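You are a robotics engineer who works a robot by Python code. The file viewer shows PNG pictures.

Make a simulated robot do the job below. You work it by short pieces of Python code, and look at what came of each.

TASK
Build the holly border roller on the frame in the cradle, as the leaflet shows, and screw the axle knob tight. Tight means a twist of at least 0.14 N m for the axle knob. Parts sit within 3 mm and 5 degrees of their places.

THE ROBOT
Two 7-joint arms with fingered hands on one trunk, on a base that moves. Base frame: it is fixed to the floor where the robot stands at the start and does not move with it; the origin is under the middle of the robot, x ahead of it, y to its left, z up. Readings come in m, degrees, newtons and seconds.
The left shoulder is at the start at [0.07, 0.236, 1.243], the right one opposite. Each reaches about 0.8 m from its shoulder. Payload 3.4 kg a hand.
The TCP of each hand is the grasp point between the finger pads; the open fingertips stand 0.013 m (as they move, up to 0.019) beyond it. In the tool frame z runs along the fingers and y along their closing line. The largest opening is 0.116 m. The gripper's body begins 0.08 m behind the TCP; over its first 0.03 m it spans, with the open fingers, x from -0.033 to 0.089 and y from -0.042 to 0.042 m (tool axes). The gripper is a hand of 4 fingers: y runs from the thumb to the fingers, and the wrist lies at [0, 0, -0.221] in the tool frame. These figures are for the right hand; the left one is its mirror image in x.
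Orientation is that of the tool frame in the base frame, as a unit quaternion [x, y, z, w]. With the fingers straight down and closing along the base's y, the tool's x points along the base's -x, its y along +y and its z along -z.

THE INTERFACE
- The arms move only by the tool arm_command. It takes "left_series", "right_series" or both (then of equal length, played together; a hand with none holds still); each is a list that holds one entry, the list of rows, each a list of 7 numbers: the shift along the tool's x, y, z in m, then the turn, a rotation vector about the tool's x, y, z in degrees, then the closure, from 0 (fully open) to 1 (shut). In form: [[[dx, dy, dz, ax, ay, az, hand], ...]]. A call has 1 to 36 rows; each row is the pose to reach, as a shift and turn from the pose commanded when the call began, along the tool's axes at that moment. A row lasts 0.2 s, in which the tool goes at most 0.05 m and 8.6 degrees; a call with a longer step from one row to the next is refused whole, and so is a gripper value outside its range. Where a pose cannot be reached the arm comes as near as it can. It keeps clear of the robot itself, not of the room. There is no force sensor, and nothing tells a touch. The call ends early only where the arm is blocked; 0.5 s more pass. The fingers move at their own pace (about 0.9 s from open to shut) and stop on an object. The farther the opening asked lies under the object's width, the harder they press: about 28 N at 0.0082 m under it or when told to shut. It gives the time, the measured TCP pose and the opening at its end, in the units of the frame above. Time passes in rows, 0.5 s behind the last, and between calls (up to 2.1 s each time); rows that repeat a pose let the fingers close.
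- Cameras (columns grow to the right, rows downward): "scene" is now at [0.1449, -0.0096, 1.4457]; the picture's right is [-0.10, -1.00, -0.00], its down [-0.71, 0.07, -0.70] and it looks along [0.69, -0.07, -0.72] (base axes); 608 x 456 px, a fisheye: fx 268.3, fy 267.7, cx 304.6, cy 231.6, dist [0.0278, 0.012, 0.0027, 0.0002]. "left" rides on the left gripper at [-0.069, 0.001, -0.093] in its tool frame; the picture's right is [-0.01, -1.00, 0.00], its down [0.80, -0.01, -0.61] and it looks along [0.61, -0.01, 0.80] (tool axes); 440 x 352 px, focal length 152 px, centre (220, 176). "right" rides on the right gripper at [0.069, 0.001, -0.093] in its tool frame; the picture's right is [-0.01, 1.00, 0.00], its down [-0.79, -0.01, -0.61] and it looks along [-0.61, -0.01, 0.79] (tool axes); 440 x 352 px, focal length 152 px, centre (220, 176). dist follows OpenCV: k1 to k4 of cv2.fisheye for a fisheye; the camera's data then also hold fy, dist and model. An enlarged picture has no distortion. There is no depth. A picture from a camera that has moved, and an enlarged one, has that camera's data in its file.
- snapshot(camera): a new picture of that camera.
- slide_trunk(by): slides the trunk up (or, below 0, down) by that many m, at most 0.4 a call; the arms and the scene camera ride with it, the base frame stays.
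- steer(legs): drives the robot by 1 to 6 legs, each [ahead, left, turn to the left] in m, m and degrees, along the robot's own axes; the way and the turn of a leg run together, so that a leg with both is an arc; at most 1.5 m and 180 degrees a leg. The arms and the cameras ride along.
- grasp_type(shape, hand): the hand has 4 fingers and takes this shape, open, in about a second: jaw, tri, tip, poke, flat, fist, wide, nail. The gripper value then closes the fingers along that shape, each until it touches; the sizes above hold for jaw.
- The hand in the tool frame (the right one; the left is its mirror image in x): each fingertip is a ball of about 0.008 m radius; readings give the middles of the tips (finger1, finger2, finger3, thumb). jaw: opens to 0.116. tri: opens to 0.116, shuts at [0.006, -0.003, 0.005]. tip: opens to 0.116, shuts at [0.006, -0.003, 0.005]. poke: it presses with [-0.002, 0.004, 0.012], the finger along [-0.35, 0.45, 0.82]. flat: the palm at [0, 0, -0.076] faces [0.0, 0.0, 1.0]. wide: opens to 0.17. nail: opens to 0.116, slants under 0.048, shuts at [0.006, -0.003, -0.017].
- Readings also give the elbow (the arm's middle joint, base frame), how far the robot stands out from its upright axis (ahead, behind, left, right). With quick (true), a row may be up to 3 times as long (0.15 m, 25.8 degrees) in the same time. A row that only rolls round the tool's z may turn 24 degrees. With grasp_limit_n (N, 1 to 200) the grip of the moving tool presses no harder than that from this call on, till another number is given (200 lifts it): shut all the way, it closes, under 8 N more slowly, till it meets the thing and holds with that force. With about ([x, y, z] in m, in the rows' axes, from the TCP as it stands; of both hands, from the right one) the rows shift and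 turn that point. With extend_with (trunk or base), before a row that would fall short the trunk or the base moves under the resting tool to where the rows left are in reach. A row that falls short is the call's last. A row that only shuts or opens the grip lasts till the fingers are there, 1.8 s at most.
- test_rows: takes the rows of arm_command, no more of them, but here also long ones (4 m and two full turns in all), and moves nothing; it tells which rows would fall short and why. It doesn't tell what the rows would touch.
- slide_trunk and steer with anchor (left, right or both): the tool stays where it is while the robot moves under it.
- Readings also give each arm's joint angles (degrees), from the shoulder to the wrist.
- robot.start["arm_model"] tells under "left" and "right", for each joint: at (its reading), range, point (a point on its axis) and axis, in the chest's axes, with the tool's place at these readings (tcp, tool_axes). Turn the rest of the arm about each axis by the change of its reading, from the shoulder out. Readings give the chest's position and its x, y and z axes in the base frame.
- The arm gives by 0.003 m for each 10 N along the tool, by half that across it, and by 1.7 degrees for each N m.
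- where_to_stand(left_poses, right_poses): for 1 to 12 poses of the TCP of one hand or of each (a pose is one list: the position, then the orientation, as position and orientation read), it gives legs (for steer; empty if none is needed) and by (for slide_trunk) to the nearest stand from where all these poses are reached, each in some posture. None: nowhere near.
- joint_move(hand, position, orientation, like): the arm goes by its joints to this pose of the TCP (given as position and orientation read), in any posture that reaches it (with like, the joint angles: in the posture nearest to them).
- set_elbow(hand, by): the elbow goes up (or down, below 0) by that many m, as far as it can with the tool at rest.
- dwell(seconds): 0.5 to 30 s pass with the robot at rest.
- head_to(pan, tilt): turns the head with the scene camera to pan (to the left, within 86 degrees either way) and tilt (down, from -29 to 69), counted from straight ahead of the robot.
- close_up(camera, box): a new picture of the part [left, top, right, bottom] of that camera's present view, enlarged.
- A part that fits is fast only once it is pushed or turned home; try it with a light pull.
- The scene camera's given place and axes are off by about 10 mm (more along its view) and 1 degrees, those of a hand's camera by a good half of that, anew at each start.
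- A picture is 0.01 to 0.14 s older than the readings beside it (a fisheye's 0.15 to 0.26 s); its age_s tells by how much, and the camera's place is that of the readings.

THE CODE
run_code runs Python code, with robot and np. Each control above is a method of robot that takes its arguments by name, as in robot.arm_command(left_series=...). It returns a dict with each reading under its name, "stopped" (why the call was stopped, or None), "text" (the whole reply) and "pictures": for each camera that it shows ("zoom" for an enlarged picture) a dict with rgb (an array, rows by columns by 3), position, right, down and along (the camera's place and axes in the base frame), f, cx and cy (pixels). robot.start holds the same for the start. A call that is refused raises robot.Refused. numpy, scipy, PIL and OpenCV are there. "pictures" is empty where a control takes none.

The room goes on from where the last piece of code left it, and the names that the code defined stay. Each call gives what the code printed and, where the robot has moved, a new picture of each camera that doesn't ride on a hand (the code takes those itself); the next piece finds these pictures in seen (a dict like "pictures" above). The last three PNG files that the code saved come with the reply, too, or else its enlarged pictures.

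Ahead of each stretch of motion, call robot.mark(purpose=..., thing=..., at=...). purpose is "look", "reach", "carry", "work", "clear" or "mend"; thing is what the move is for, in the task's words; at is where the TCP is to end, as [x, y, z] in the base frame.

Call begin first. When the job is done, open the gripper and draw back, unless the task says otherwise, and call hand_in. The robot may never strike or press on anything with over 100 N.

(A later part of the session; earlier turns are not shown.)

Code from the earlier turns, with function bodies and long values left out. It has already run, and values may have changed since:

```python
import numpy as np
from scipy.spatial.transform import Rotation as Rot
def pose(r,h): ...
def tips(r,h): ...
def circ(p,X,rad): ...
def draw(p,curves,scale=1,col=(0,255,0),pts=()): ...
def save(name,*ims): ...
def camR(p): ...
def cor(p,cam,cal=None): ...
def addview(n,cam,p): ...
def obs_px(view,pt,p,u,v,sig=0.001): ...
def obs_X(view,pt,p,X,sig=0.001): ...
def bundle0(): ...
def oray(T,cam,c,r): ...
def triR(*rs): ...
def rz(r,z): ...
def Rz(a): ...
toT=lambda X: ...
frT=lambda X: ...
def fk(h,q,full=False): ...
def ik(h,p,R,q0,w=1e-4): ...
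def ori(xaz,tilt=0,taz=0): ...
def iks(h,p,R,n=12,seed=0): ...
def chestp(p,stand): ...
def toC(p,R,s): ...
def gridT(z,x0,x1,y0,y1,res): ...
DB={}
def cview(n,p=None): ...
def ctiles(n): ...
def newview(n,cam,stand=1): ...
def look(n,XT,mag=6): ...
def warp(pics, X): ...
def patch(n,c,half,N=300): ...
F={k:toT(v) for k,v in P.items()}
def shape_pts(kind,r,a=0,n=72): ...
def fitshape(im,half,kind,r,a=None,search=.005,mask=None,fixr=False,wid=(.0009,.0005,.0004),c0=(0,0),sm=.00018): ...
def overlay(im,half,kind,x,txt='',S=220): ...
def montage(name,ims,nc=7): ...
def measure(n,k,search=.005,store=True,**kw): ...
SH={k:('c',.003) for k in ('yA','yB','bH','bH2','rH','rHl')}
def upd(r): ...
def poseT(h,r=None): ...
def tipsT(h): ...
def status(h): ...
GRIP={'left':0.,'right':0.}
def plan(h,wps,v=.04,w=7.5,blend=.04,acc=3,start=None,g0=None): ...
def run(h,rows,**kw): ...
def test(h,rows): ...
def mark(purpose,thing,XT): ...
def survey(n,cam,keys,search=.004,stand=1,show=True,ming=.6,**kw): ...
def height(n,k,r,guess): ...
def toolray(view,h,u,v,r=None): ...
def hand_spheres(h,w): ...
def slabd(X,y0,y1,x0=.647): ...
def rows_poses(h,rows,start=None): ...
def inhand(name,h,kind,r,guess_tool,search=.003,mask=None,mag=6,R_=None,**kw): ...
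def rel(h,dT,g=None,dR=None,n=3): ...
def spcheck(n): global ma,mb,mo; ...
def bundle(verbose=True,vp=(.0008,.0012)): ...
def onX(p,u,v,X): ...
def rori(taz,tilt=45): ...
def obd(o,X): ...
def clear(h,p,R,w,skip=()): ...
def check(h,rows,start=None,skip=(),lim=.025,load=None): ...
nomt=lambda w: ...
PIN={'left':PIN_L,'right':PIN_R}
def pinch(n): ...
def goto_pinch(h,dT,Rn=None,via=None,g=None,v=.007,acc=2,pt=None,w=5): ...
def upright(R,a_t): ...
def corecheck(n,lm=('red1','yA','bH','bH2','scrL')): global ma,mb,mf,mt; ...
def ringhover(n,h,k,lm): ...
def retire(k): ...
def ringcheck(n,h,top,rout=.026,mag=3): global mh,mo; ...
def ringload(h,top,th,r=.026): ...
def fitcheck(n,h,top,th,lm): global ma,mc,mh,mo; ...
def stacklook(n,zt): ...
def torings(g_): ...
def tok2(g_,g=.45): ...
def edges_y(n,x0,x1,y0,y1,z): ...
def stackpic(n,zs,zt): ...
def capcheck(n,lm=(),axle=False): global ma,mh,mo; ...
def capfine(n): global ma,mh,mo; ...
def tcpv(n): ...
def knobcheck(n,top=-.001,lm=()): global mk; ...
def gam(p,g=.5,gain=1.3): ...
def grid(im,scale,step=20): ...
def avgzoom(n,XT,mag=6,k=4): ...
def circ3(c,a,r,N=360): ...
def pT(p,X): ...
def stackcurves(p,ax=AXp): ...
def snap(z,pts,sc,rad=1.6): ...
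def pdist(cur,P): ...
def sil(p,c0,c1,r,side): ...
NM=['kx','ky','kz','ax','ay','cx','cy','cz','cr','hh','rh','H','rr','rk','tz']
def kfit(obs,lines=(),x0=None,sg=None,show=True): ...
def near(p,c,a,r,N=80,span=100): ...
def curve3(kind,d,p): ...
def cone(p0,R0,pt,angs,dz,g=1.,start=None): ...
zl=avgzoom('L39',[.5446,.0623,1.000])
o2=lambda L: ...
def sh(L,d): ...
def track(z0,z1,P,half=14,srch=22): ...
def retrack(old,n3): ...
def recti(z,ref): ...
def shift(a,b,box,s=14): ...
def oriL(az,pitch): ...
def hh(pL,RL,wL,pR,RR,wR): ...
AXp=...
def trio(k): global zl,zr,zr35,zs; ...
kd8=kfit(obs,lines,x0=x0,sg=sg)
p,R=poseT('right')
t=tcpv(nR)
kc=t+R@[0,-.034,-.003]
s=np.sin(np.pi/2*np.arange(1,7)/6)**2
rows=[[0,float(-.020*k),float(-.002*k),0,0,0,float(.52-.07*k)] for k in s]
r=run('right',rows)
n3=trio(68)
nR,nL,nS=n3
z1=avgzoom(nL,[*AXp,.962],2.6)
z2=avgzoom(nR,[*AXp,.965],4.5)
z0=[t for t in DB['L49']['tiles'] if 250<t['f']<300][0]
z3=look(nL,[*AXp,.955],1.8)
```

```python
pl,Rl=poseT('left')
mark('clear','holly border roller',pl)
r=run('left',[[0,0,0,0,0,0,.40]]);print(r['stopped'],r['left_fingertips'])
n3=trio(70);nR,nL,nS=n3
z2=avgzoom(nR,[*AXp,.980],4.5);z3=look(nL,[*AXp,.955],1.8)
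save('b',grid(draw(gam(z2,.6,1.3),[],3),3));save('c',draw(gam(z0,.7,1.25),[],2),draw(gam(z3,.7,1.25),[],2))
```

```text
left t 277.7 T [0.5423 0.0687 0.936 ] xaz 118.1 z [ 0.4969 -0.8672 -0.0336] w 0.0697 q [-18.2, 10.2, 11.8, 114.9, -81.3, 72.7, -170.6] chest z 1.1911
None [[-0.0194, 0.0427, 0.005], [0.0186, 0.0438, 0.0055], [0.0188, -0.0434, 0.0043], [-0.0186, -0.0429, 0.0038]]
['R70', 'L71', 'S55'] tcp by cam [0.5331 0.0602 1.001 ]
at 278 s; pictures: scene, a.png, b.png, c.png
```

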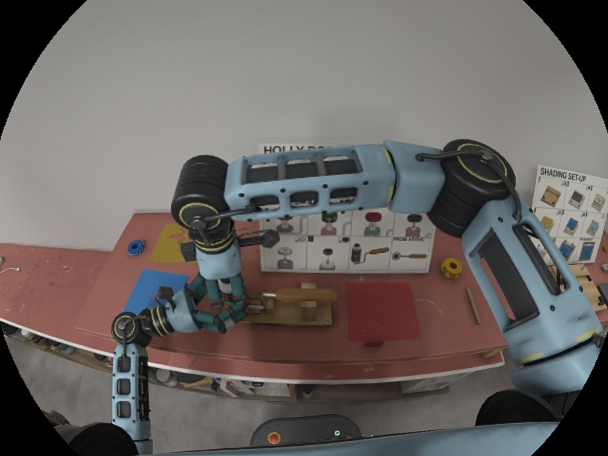

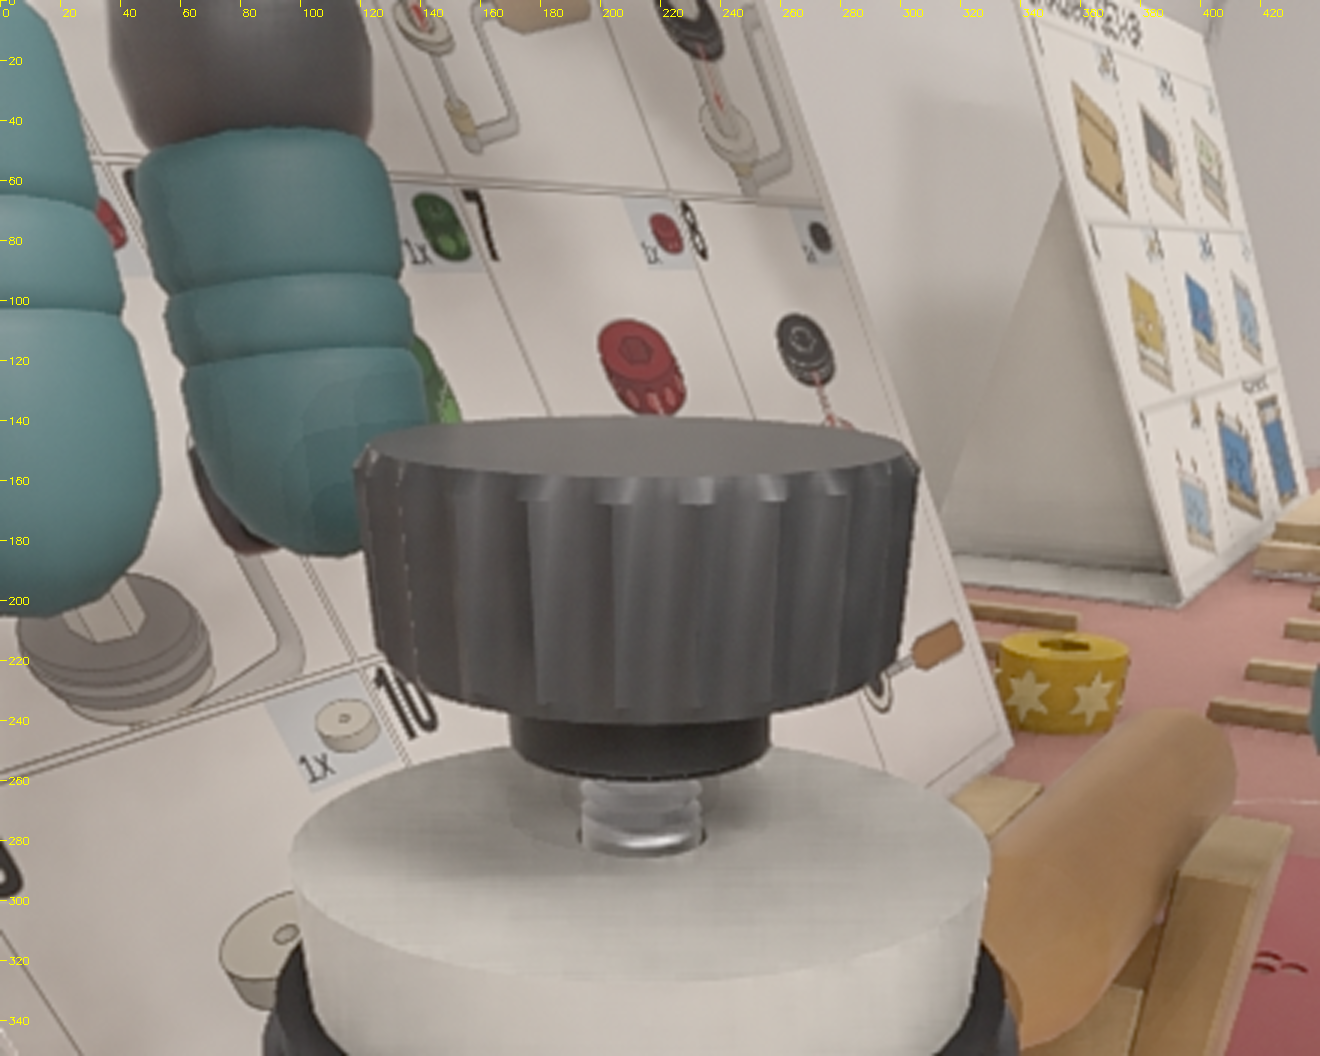

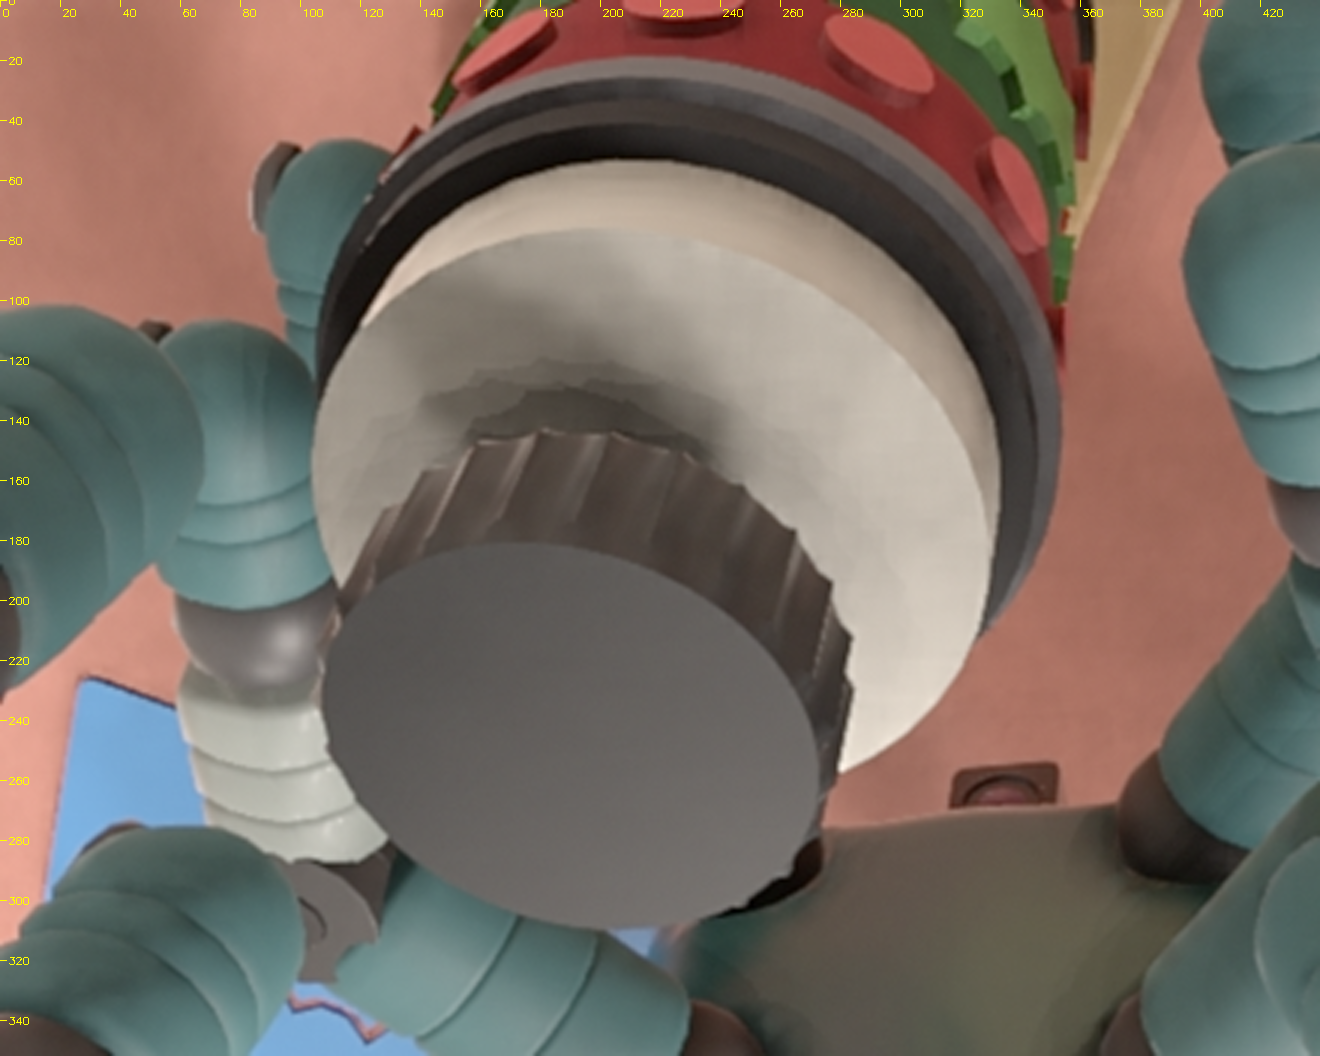

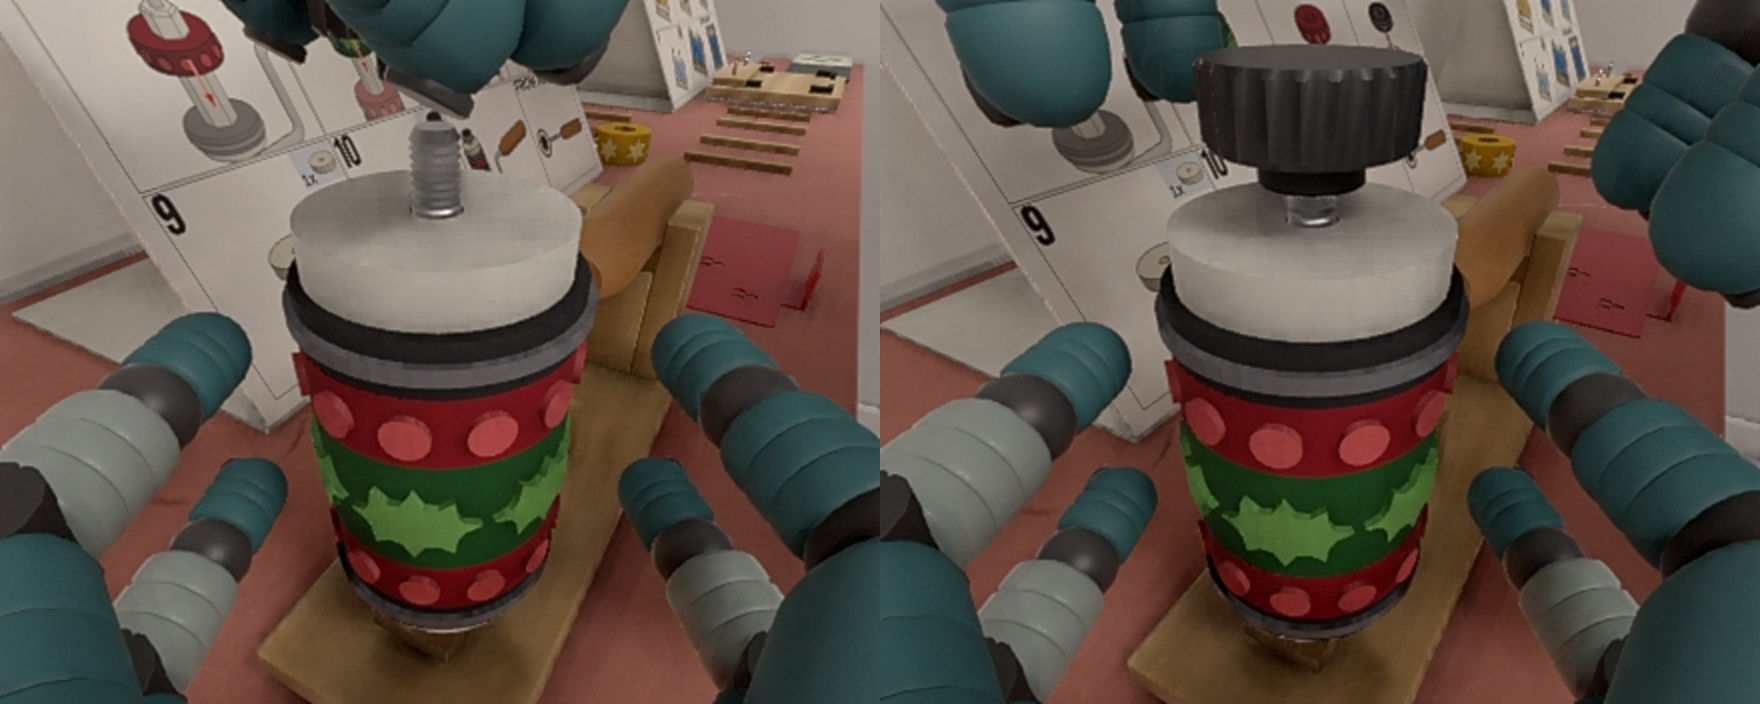

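```python
for n,cam in [(nR,'right')]: survey(n,cam,['yA','yB','bH','rH','rHl','scrL','scrR'],search=.004)
bundle(0)
obs=[(nL,zl,'asilL',np.array([(580,792),(581,825)])/3,.5),(nL,zl,'asilR',np.array([(702,792),(701,825)])/3,.5),
(nL,zl,'ctop',snap(zl,[(290,860),(299,830),(330,801),(375,777),(430,760),(490,749)],3,2),.6),
(nL,zl,'ctop',snap(zl,[(790,749),(850,760),(915,782),(960,808),(983,833),(991,860)],3,2),.6),
(nL,zl,'ctop',snap(zl,[(520,972),(640,982),(760,973),(860,951),(940,915)],3,2.5),1.5),
(nL,zl,'hsilL',snap(zl,[(509,722),(510,732),(511,742)],3),.5),(nL,zl,'hsilR',snap(zl,[(771,720),(771,730),(770,742)],3),.5),
(nL,zl,'hbot',snap(zl,[(520,758),(545,769),(590,777),(640,780),(690,777),(735,768),(760,756)],3),.5),
(nL,zl,'ktop',snap(zl,[(400,433),(480,422),(560,417),(640,416),(720,417),(800,423),(870,434)],3),.6),
(nL,zl,'kbot',snap(zl,[(440,698),(490,711),(570,720),(640,722),(720,720),(790,711),(840,697)],3),1.),
(nR,z2,'ktop',snap(z2,[(335,640),(375,590),(440,555),(520,542),(600,550),(680,580),(750,630),(800,700),(818,780)],3),.6),
(nR,z2,'ktop',snap(z2,[(360,805),(410,858),(480,900),(560,923),(640,927),(700,917)],3),.6),
(nR,z2,'ctop',snap(z2,[(325,545),(312,470),(325,390),(365,320),(430,267),(510,236),(600,228),(700,243),(790,282),(880,350),(950,440),(988,540),(975,645),(925,718),(860,763)],3,2.5),.8),
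(nR,z2,'cbot',snap(z2,[(440,225),(520,178),(630,159),(740,175),(840,222),(920,295),(975,385)],3,2.5),.6)]
x0=np.array([kd8[k] for k in NM]);x0[:7]=[*AXp,1.002,0,0,0,0];sg=np.array([.001,.001,.03,.02,.02,.0003,.0003,.0003,.0001,.0002,.0002,.0002,.0002,.0001,.0004])
kdA=kfit(obs,[],x0=x0,sg=sg);print('gap',kdA['B'][2]-kdA['cz'])
p,R=poseT('right');tt=tcpv(nR)+kdA['off'][nR];print('tcp',tt,p)
print({n:kdA['off'][n] for n in kdA['off']},DB[nR]['dp'])
```

```text
dropped R70 yA
dropped R70 bH
dropped R70 scrL
cost 18.0 n 112 {'kx': '544.21±0.15', 'ky': '61.53±0.25', 'kz': '1003.15±0.28', 'ax': '-0.18±0.19', 'ay': '0.15±0.23', 'cx': '-0.02±0.15', 'cy': '0.04±0.23', 'cz': '981.49±0.28', 'cr': '22.94±0.07', 'hh': '10.85±0.12', 'rh': '8.27±0.05', 'H': '15.92±0.09', 'rr': '15.52±0.19', 'rk': '14.96±0.06', 'tz': '993.53±0.40'}
L71 [-0.73 -1.45  0.83]
R70 [-0.56 -1.05  0.6 ]
bottom centre rel. axle tip (mm) [ 0.23 -0.43 -6.3 ] lean 0.2 deg
['L71 asilL 0.9', 'L71 asilR 0.8', 'L71 ctop 0.3', 'L71 ctop 0.1', 'L71 ctop 0.4', 'L71 hsilL 0.3', 'L71 hsilR 0.3', 'L71 hbot 0.6', 'L71 ktop 0.4', 'L71 kbot 0.5', 'R70 ktop 0.4', 'R70 ktop 0.2', 'R70 ctop 1.1', 'R70 cbot 0.3'] []
gap 0.0057446184505409725
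tcp [0.5325 0.059  1.0014] [0.5324 0.0599 1.0012]
{'L71': array([-0.0007, -0.0014,  0.0008]), 'R70': array([-0.0006, -0.0011,  0.0006])} [ 0.0001 -0.0002  0.0001  0.0001  0.0001  0.0001]
at 278 s; pictures: a.png
```

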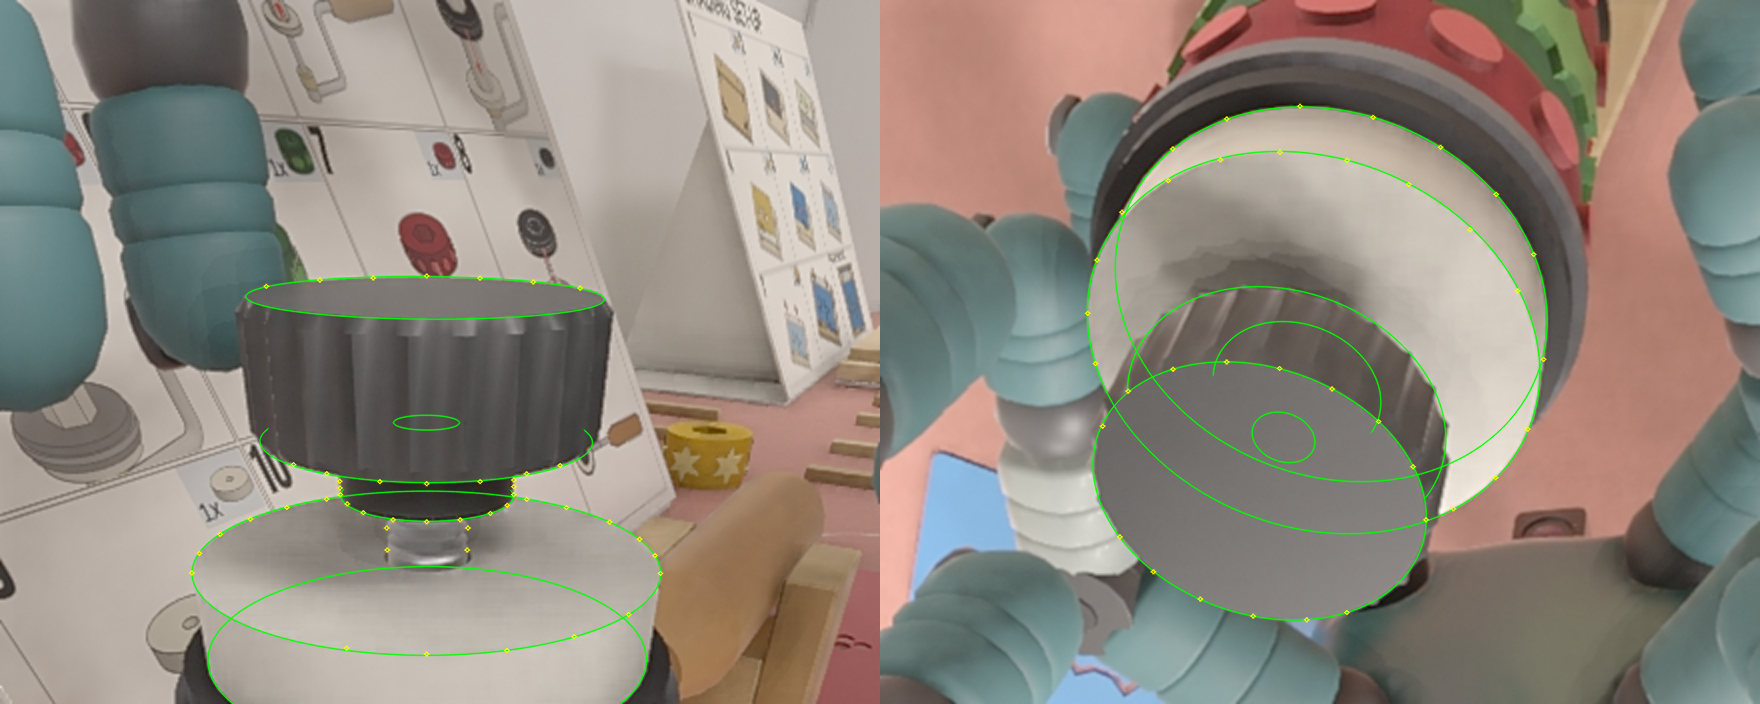

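```python
AXp=np.array([.5446,.0625]);PR=PIN['right'];p,R=poseT('right')
c0=p+R@PR;c1=np.array([*AXp,.9978]);x0_=np.degrees(np.arctan2(R[1,0],R[0,0]))
dq=Rot.from_matrix(ori(x0_)@R.T).as_rotvec()
def unwrap(rvs):
    out=[];prev=np.zeros(3)
    for v in rvs:
        n=np.linalg.norm(v)
        if n>1e-6:
            c=[v/n*(n+360*k) for k in (-2,-1,0,1)];v=min(c,key=lambda a:np.linalg.norm(a-prev))
        out.append(v);prev=v
    return out
U=[.1,.33,.62,.88,1];A=[2,6,12,19,27];tot=164-x0_
rest=np.r_[14,[22]*8,14,6];A+=list(27+np.cumsum(rest)/rest.sum()*(tot-27));U+=[1]*len(rest)
Rs=[Rz(a)@Rot.from_rotvec(dq*u).as_matrix()@R for a,u in zip(A,U)]
rv=unwrap([np.degrees(Rot.from_matrix(R.T@Rk).as_rotvec()) for Rk in Rs])
rows=[[*map(float,R.T@((c1-c0)*u+[0,0,.002*np.sin(np.pi*u)])),*map(float,v),float(.45+.15*min(1,max(0,(i-2)/4)))] for i,(u,v) in enumerate(zip(U,rv))]
print(np.round(rows,4))
try: print(robot.test_rows(right_series=[rows],about=list(PR))['text'])
except Exception as e: print('ERR',e)
pl,Rl=poseT('left')
print([round(float(hh(pl,Rl,.07,c0+(c1-c0)*u-Rk@PR,Rk,.116*(1-r_[6]))[0]),3) for u,Rk,r_ in zip(U,Rs,rows)])
print([round(float(hh(pl,Rl,.07,c1-[0,0,.004]-ori(x)@PR,ori(x),.046)[0]),3) for x in range(165,-170,-15)])
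```

```text
[[   0.002    -0.0013   -0.0006   -1.0238    0.183    -2.0089    0.45  ]
 [   0.0066   -0.0042   -0.0016   -3.2731    0.7912   -6.0564    0.45  ]
 [   0.0124   -0.0076   -0.0017   -6.0421    1.6472  -12.1419    0.45  ]
 [   0.0178   -0.0105   -0.0006   -8.4426    2.4804  -19.2432    0.4875]
 [   0.0203   -0.0118    0.0001   -9.6279    2.5595  -27.289     0.525 ]
 [   0.0203   -0.0118    0.0001   -9.9902    1.3822  -41.2732    0.5625]
 [   0.0203   -0.0118    0.0001  -10.3736   -0.5688  -63.2455    0.6   ]
 [   0.0203   -0.0118    0.0001  -10.5141   -2.6516  -85.2124    0.6   ]
 [   0.0203   -0.0118    0.0001  -10.385    -4.8803 -107.1711    0.6   ]
 [   0.0203   -0.0118    0.0001   -9.9466   -7.2761 -129.1175    0.6   ]
 [   0.0203   -0.0118    0.0001   -9.1398   -9.8708 -151.0456    0.6   ]
 [   0.0203   -0.0118    0.0001   -7.876   -12.7116 -172.946     0.6   ]
 [   0.0203   -0.0118    0.0001   -6.0183  -15.8714 -194.8029    0.6   ]
 [   0.0203   -0.0118    0.0001   -3.3454  -19.468  -216.5873    0.6   ]
 [   0.0203   -0.0118    0.0001   -1.0564  -22.0707 -230.3884    0.6   ]
 [   0.0203   -0.0118    0.0001    0.1073  -23.2836 -236.2816    0.6   ]]
every row is in reach
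right fingertips at the last pose, as now bent (base frame): [[0.453, 0.275, 0.999], [0.491, 0.278, 0.999], [0.495, 0.198, 0.999], [0.458, 0.196, 0.999]]
[0.018, 0.02, 0.024, 0.027, 0.028, 0.029, 0.027, 0.025, 0.024, 0.028, 0.026, 0.024, 0.024, 0.024, 0.026, 0.027]
[0.023, 0.021, 0.02, 0.021, 0.02, 0.021, 0.022, 0.024, 0.023, 0.02, 0.02, 0.022, 0.024, 0.026, 0.025, 0.025, 0.024, 0.025, 0.024, 0.022, 0.021, 0.02, 0.022]
at 278 s; pictures: scene
```

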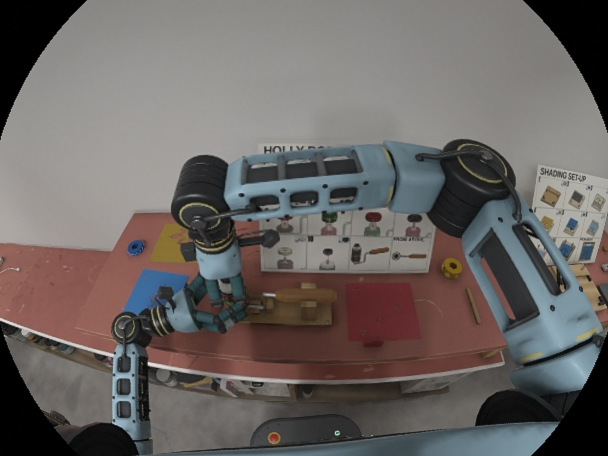

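```python
mark('reach','axle knob',c1-Rs[-1]@PR)
try:
    r=run('right',rows,about=list(map(float,PR)));print(r['stopped'],r['right_fingertips'],r["right joints allow a turn about the tool's z of"])
    p,R=poseT('right');print('pinch',p+R@PR)
    n3=trio(72);nR,nL,nS=n3;print('pinch by cam',pinch(nR))
    z2=avgzoom(nR,[*AXp,1.0],3.5);save('b',grid(draw(gam(z2,.6,1.3),[],3),3))
except robot.Refused as e: print('refused',e)
```

```text
refused row 6 steps farther than a row can; nothing moved
at 278 s; pictures: scene
```

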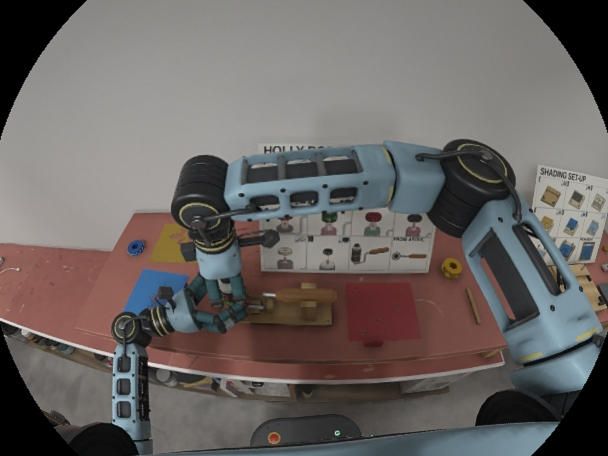

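```python
mark('reach','axle knob',c1-Rs[-1]@PR)
r=run('right',rows[:5],about=list(map(float,PR)));print(r['stopped'])
p,R=poseT('right');xa=np.degrees(np.arctan2(R[1,0],R[0,0]));tot=164-xa
rest=np.r_[10,[22]*8,15,6];A=np.cumsum(rest)/rest.sum()*tot
rows2=[[0,0,0,0,0,float(-a),float(min(.6,.55+.025*i))] for i,a in enumerate(A)]
try:
    r=run('right',rows2,about=list(map(float,PR)));print(r['stopped'],r['right_fingertips'],r["right joints allow a turn about the tool's z of"])
    p,R=poseT('right');print('pinch',p+R@PR)
    n3=trio(72);nR,nL,nS=n3;print('pinch by cam',pinch(nR))
    z2=avgzoom(nR,[*AXp,1.0],3.5);save('b',grid(draw(gam(z2,.6,1.3),[],3),3))
except robot.Refused as e: print('refused',e)
```

```text
right t 279.3 T [0.556  0.0485 1.0017] xaz -46.2 z [-0.0061  0.0016 -1.    ] w 0.0546 q [97.1, -4.3, -91.6, 75.9, -82.4, 89.5, 42.0] chest z 1.1911
None
refused row 1 steps farther than a row can; nothing moved
at 279 s; pictures: scene
```

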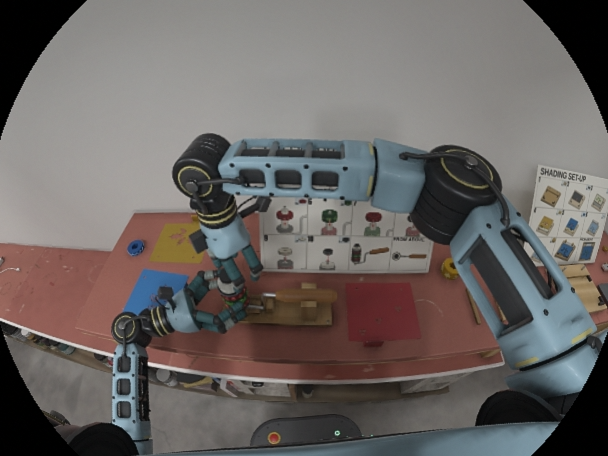

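```python
def windback(tot,g0,g1,corr=(0,0,0),gend=None):
    "roll back by tot degrees with the open hand centred on the knob; ends with the pinch pair on it (corr: bench-frame change of the pinch point)"
    p,R=poseT('right');K=np.array([-.019,0,0.]);cr=R.T@np.array(corr,float)
    n=int(np.ceil((tot-38-28)/23.5));a=list(np.cumsum([3,8,8,14]+[(tot-38-28)/n]*n+[14,8,8,3]));e=[.75,.3,0]+[0]*(n+2)+[.3,.75,1];rows=[]
    for i,(a_,e_) in enumerate(zip(a,e)):
        u=min(1,(i+1)/3);q=K+cr*u+Rz(-a_)@(-K)*e_
        g=g0+(g1-g0)*u if (gend is None or i<len(a)-3) else gend
        rows.append([*map(float,q),0,0,float(-a_),float(g)])
    return rows
p,R=poseT('right');xa=np.degrees(np.arctan2(R[1,0],R[0,0]));print('pinch now',p+R@PR,GRIP['right'])
rows2=windback(164-xa,GRIP['right'],.58);print(np.round(rows2,4));test('right',rows2)
PP=rows_poses('right',rows2,None);pl,Rl=poseT('left')
print('hands',min(hh(pl,Rl,.07,a[0],a[1],.116*(1-a[2]))[0] for a in PP),'tips to knob axis',min(np.linalg.norm((a[0]+a[1]@[sx*.019,sy*(.008+.058*(1-a[2])),.005])[:2]-AXp) for a in PP for sx in(-1,1) for sy in(-1,1)))
mark('reach','axle knob',PP[-1][0])
try:
    r=run('right',rows2);print(r['stopped'],r['right_fingertips'],r["right joints allow a turn about the tool's z of"])
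    p,R=poseT('right');print('pinch',p+R@PR)
    n3=trio(72);nR,nL,nS=n3;print('pinch by cam',pinch(nR))
    z2=avgzoom(nR,[*AXp,1.0],3.5);save('b',grid(draw(gam(z2,.6,1.3),[],3),3))
except robot.Refused as e: print('refused',e)
```

```text
pinch now [0.5428 0.0622 0.9968] 0.525
[[  -0.0048   -0.0007    0.        0.        0.       -3.        0.5433]
 [  -0.0134   -0.0011    0.        0.        0.      -11.        0.5617]
 [  -0.019     0.        0.        0.        0.      -19.        0.58  ]
 [  -0.019     0.        0.        0.        0.      -33.        0.58  ]
 [  -0.019     0.        0.        0.        0.      -53.5933    0.58  ]
 [  -0.019     0.        0.        0.        0.      -74.1866    0.58  ]
 [  -0.019     0.        0.        0.        0.      -94.7799    0.58  ]
 [  -0.019     0.        0.        0.        0.     -115.3732    0.58  ]
 [  -0.019     0.        0.        0.        0.     -135.9665    0.58  ]
 [  -0.019     0.        0.        0.        0.     -156.5598    0.58  ]
 [  -0.019     0.        0.        0.        0.     -177.1531    0.58  ]
 [  -0.019     0.        0.        0.        0.     -191.1531    0.58  ]
 [  -0.0244    0.0019    0.        0.        0.     -199.1531    0.58  ]
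 [  -0.0317    0.0065    0.        0.        0.     -207.1531    0.58  ]
 [  -0.0354    0.0095    0.        0.        0.     -210.1531    0.58  ]]
15 rows: every row is in reach
right fingertips at the last pose, as now bent (base frame): [[0.453, 0.271, 0.999], [0.491, 0.273, 0.999], [0.495, 0.203, 0.999], [0.458, 0.201, 0.999]]
hands 0.025473231969308306 tips to knob axis 0.0316519041566026
right t 282.7 T [0.5254 0.0687 1.0026] xaz 163.7 z [ 0.0032 -0.0031 -1.    ] w 0.0486 q [94.0, -8.1, -87.6, 77.2, -86.8, 92.7, -162.5] chest z 1.1911
None [[0.0193, 0.0323, 0.0048], [-0.0193, 0.032, 0.0044], [-0.0181, -0.0321, 0.004], [0.0188, -0.0319, 0.0044]] [340.0, 0.0]
pinch [0.5436 0.0633 0.9977]
['R72', 'L73', 'S57'] tcp by cam [0.5278 0.0682 1.0039]
pinch by cam [0.546  0.0628 0.999 ]
at 283 s; pictures: scene, a.png, c.png, b.png
```

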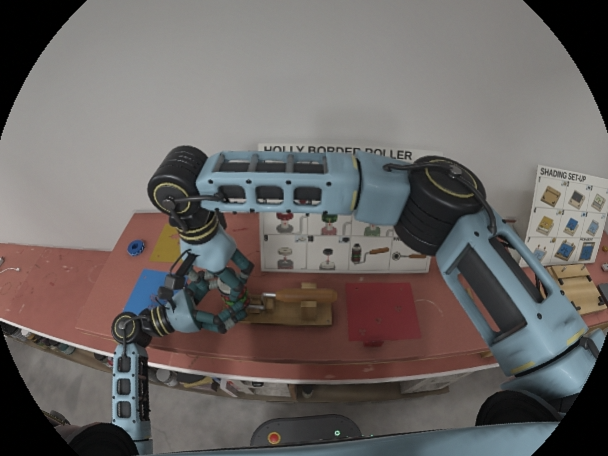

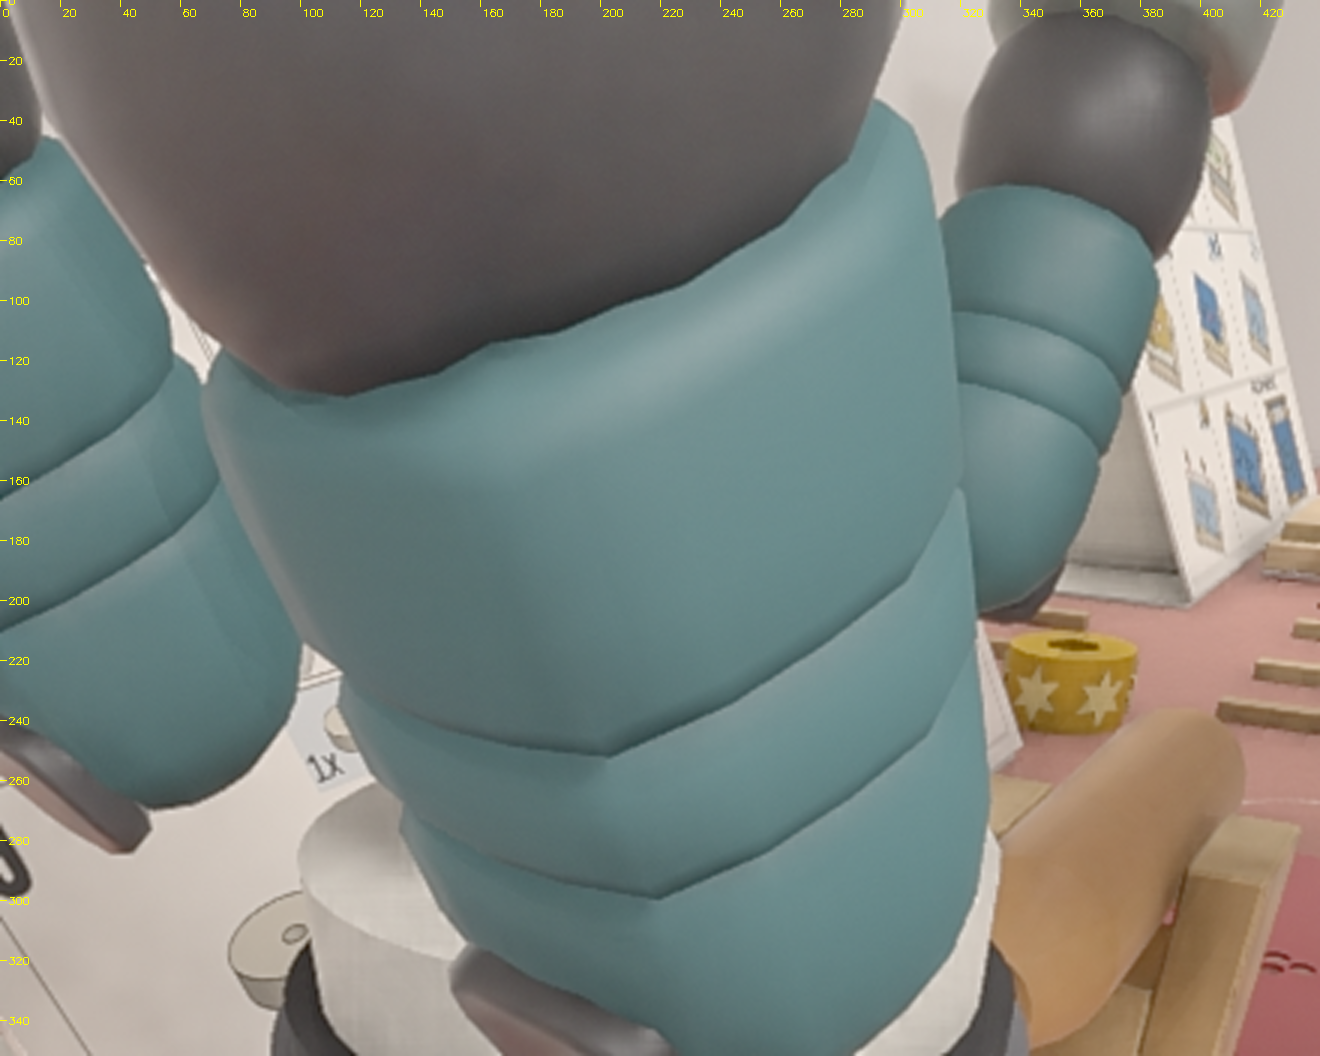

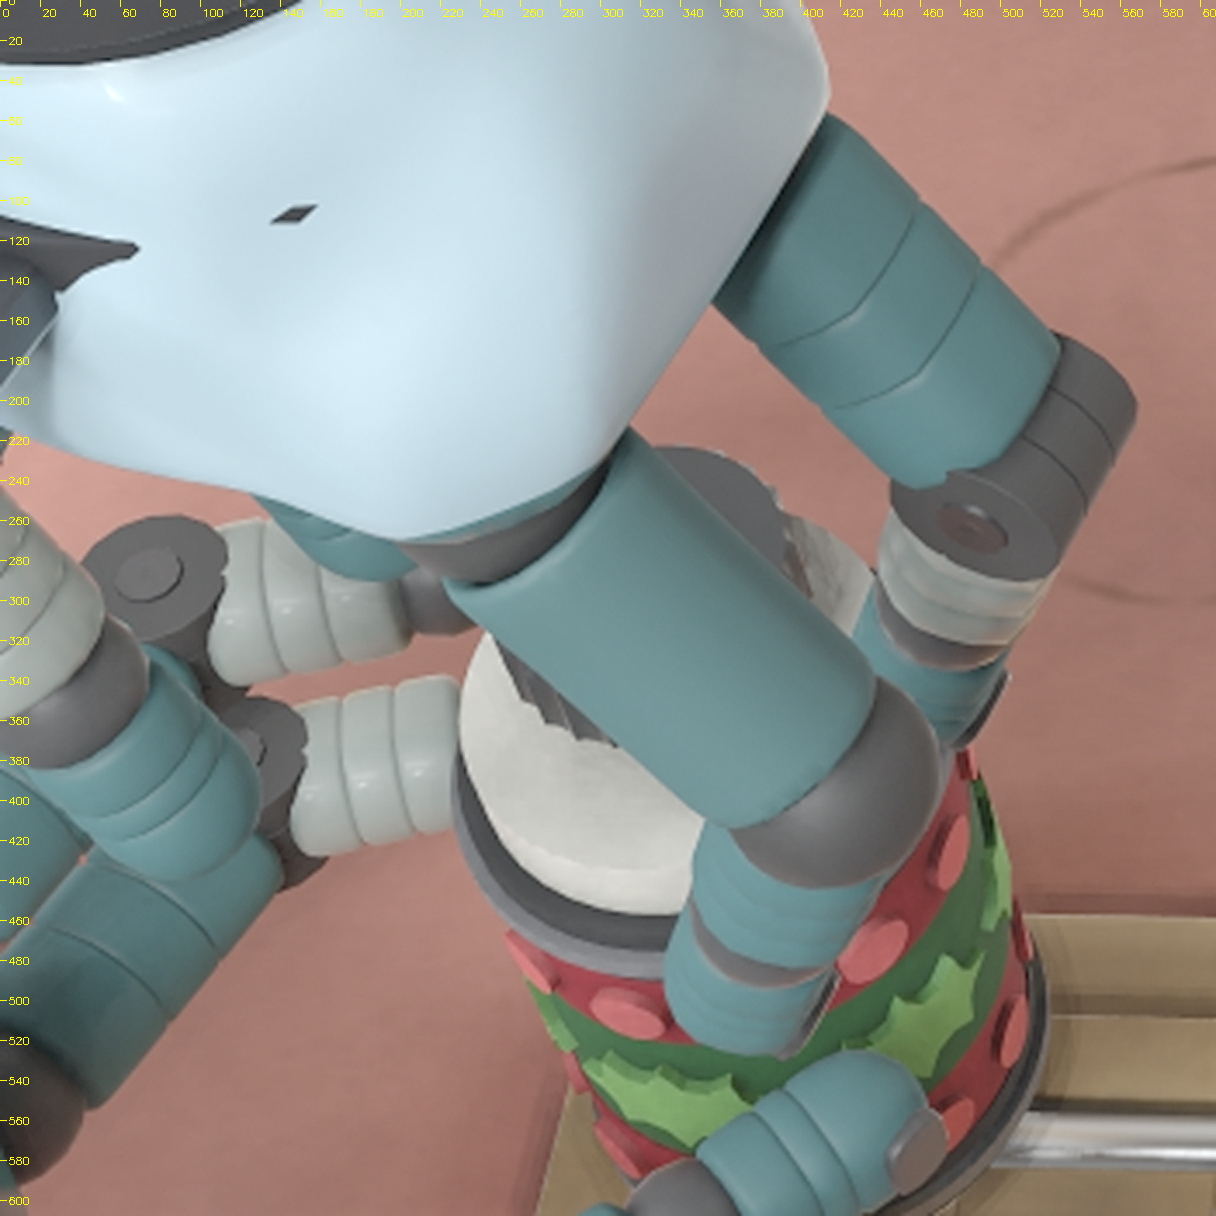

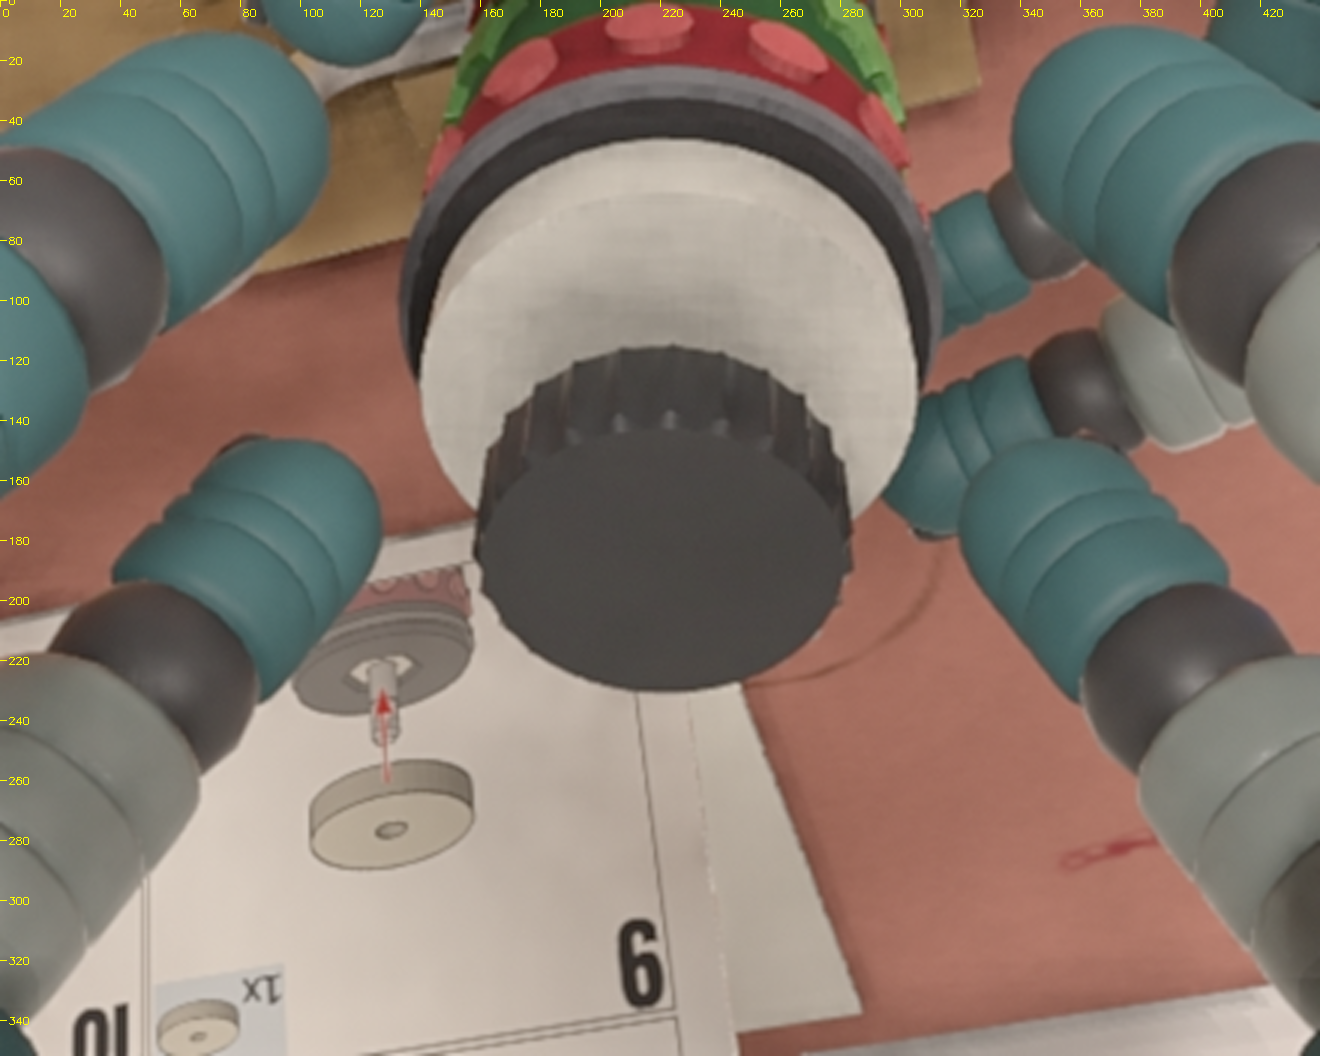

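```python
def kpinch(n,ztop,show=True,snapnew=True):
    if snapnew: newview(n,'right')
    t=pinch(n);F['_k']=np.array([t[0],t[1],ztop]);SH['_k']=('c',.015);z_=look(n,F['_k'],5.5)
    m=measure(n,'_k',search=.004,store=False,wid=(.0005,.0004,.0003));c=toT(cview(n)['position']);X=c+(m['X']-c)*.015/m['r']
    R=poseT('right')[1]
    print('knob on plane',m['X'],'r %.2f good %.2f'%(m['r']*1e3,m['good']),'by size',X,'pinch',t,'| rel tool (plane)',(R.T@(m['X']-t)*1e3).round(1),'(size)',(R.T@(X-t)*1e3).round(1))
    if show: save('a',draw(gam(z_),[],1.7),m['im'])
    return m['X']-t,X-t
kpinch('R73',1.003)
obs=[(nR,z2,'ktop',snap(z2,[(484,585),(505,630),(555,668),(620,688),(680,692),(740,683),(795,655),(830,612)],3),.6),
(nR,z2,'ktop',snap(z2,[(495,505),(530,470),(600,437),(650,430),(700,431),(790,468),(825,505)],3),1.),
(nR,z2,'ctop',snap(z2,[(465,500),(435,450),(420,385)],3,2.5),.8),(nR,z2,'ctop',snap(z2,[(560,215),(610,198),(668,192),(730,200),(790,222)],3,2.5),1.),(nR,z2,'ctop',snap(z2,[(918,385),(903,452),(865,512)],3,2.5),.8),
(nR,z2,'cbot',snap(z2,[(470,245),(520,188),(590,150),(670,138),(750,152),(820,192),(870,250)],3,2.5),.6)]
x0=np.array([kdA[k] for k in NM]);x0[:7]=[*AXp,1.0031,0,0,0,0];sg=np.array([.0002,.0002,.0002,.005,.005,.0002,.0002,.0002,.0001,.0002,.0002,.0002,.0002,.0001,.0004])
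kdB=kfit(obs,[],x0=x0,sg=sg,show=False);pn=pinch(nR)+kdB['off'][nR];print('pinch true',pn,'rel',kdB['C']-pn,poseT('right')[1].T@(kdB['C']-pn))
```

```text
knob on plane [0.5465 0.0623 1.003 ] r 15.12 good 0.85 by size [0.5458 0.0626 1.0038] pinch [0.546  0.0628 0.999 ] | rel tool (plane) [-0.6 -0.3 -4. ] (size) [ 0.1 -0.3 -4.8]
cost 6.9 n 54 {'kx': '544.64±0.17', 'ky': '62.35±0.15', 'kz': '1003.17±0.18', 'ax': '0.14±0.26', 'ay': '-0.04±0.26', 'cx': '-0.01±0.17', 'cy': '0.16±0.15', 'cz': '981.47±0.18', 'cr': '22.94±0.08', 'hh': '10.85±0.20', 'rh': '8.27±0.20', 'H': '15.92±0.20', 'rr': '15.52±0.20', 'rk': '14.96±0.07', 'tz': '993.53±0.40'}
R72 [-0.64 -0.26 -1.14]
bottom centre rel. axle tip (mm) [-0.   -0.14 -6.28] lean 0.1 deg
['R72 ktop 0.5', 'R72 ktop 0.3', 'R72 ctop 0.1', 'R72 ctop 0.3', 'R72 ctop 0.4', 'R72 cbot 1.0'] []
pinch true [0.5454 0.0626 0.9979] rel [-0.0008 -0.0002  0.0053] [ 0.0006 -0.0004 -0.0053]
at 283 s; pictures: a.png
```

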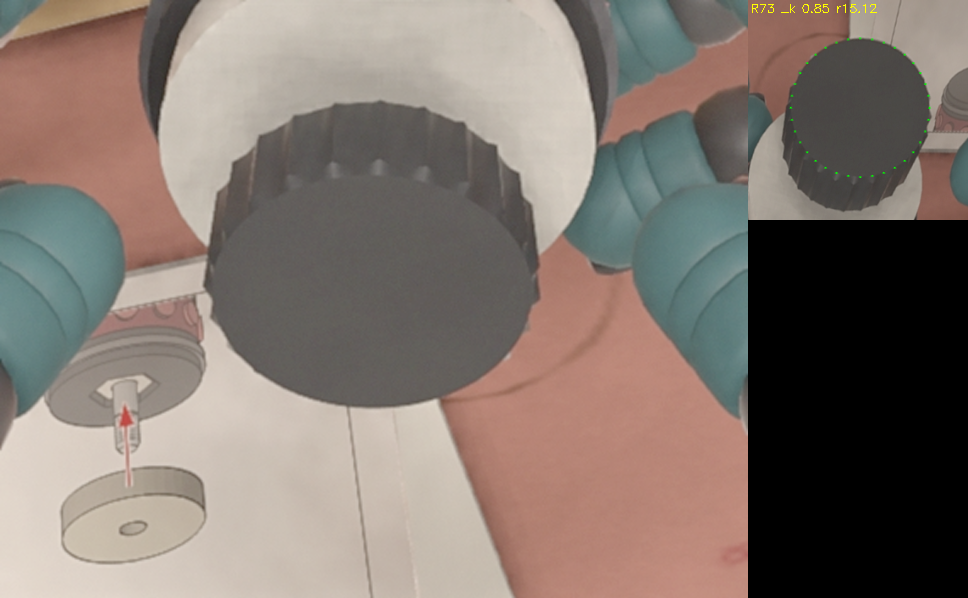

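```python
def turn(tot,g=.85,pitch=.00125,press=0,pre=(),ease=(3,6.5),end=(6.5,3),piv=(-.019,0,0)):
    n=int(np.ceil((tot-sum(ease)-sum(end))/8.45));a=np.cumsum(list(ease)+[(tot-sum(ease)-sum(end))/n]*n+list(end));K=np.array(piv,float)
    return [[0,0,0,0,0,0,float(x)] for x in pre]+[[*map(float,K-Rz(x)@K+[0,0,pitch*x/360+press*min(1,x/40)]),0,0,float(x),g] for x in a]
rows=turn(164,pre=(.85,),piv=(-.0186,-.0002,0));test('right',rows)
mark('work','axle knob',rows_poses('right',rows,None)[-1][0])
r=run('right',rows,grasp_limit_n=12);print(r['stopped'],r['right_fingertips'])
p,R=poseT('right');print('pinch',p+R@PR)
n3=trio(74);nR,nL,nS=n3;print('pinch by cam',pinch(nR))
z2=avgzoom(nR,[*AXp,1.0],3.5);save('b',grid(draw(gam(z2,.6,1.3),[],3),3))
```

```text
23 rows: every row is in reach
right fingertips at the last pose, as now bent (base frame): [[0.539, 0.219, 0.999], [0.503, 0.207, 0.999], [0.482, 0.268, 0.999], [0.517, 0.28, 0.999]]
right t 292.6 T [0.5628 0.0616 1.003 ] xaz 0.1 z [-0.0033  0.0046 -1.    ] w 0.0226 q [96.3, -7.4, -90.8, 70.9, -83.5, 90.3, -5.9] chest z 1.1911
None [[0.0195, 0.0054, -0.0007], [-0.0189, 0.0191, 0.0038], [-0.0192, -0.0214, 0.0042], [0.0175, -0.0101, 0.0]]
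pinch [0.5438 0.0616 0.9981]
['R74', 'L75', 'S59'] tcp by cam [0.563  0.0621 1.0033]
pinch by cam [0.544  0.0621 0.9983]
at 293 s; pictures: scene, a.png, c.png, b.png
```

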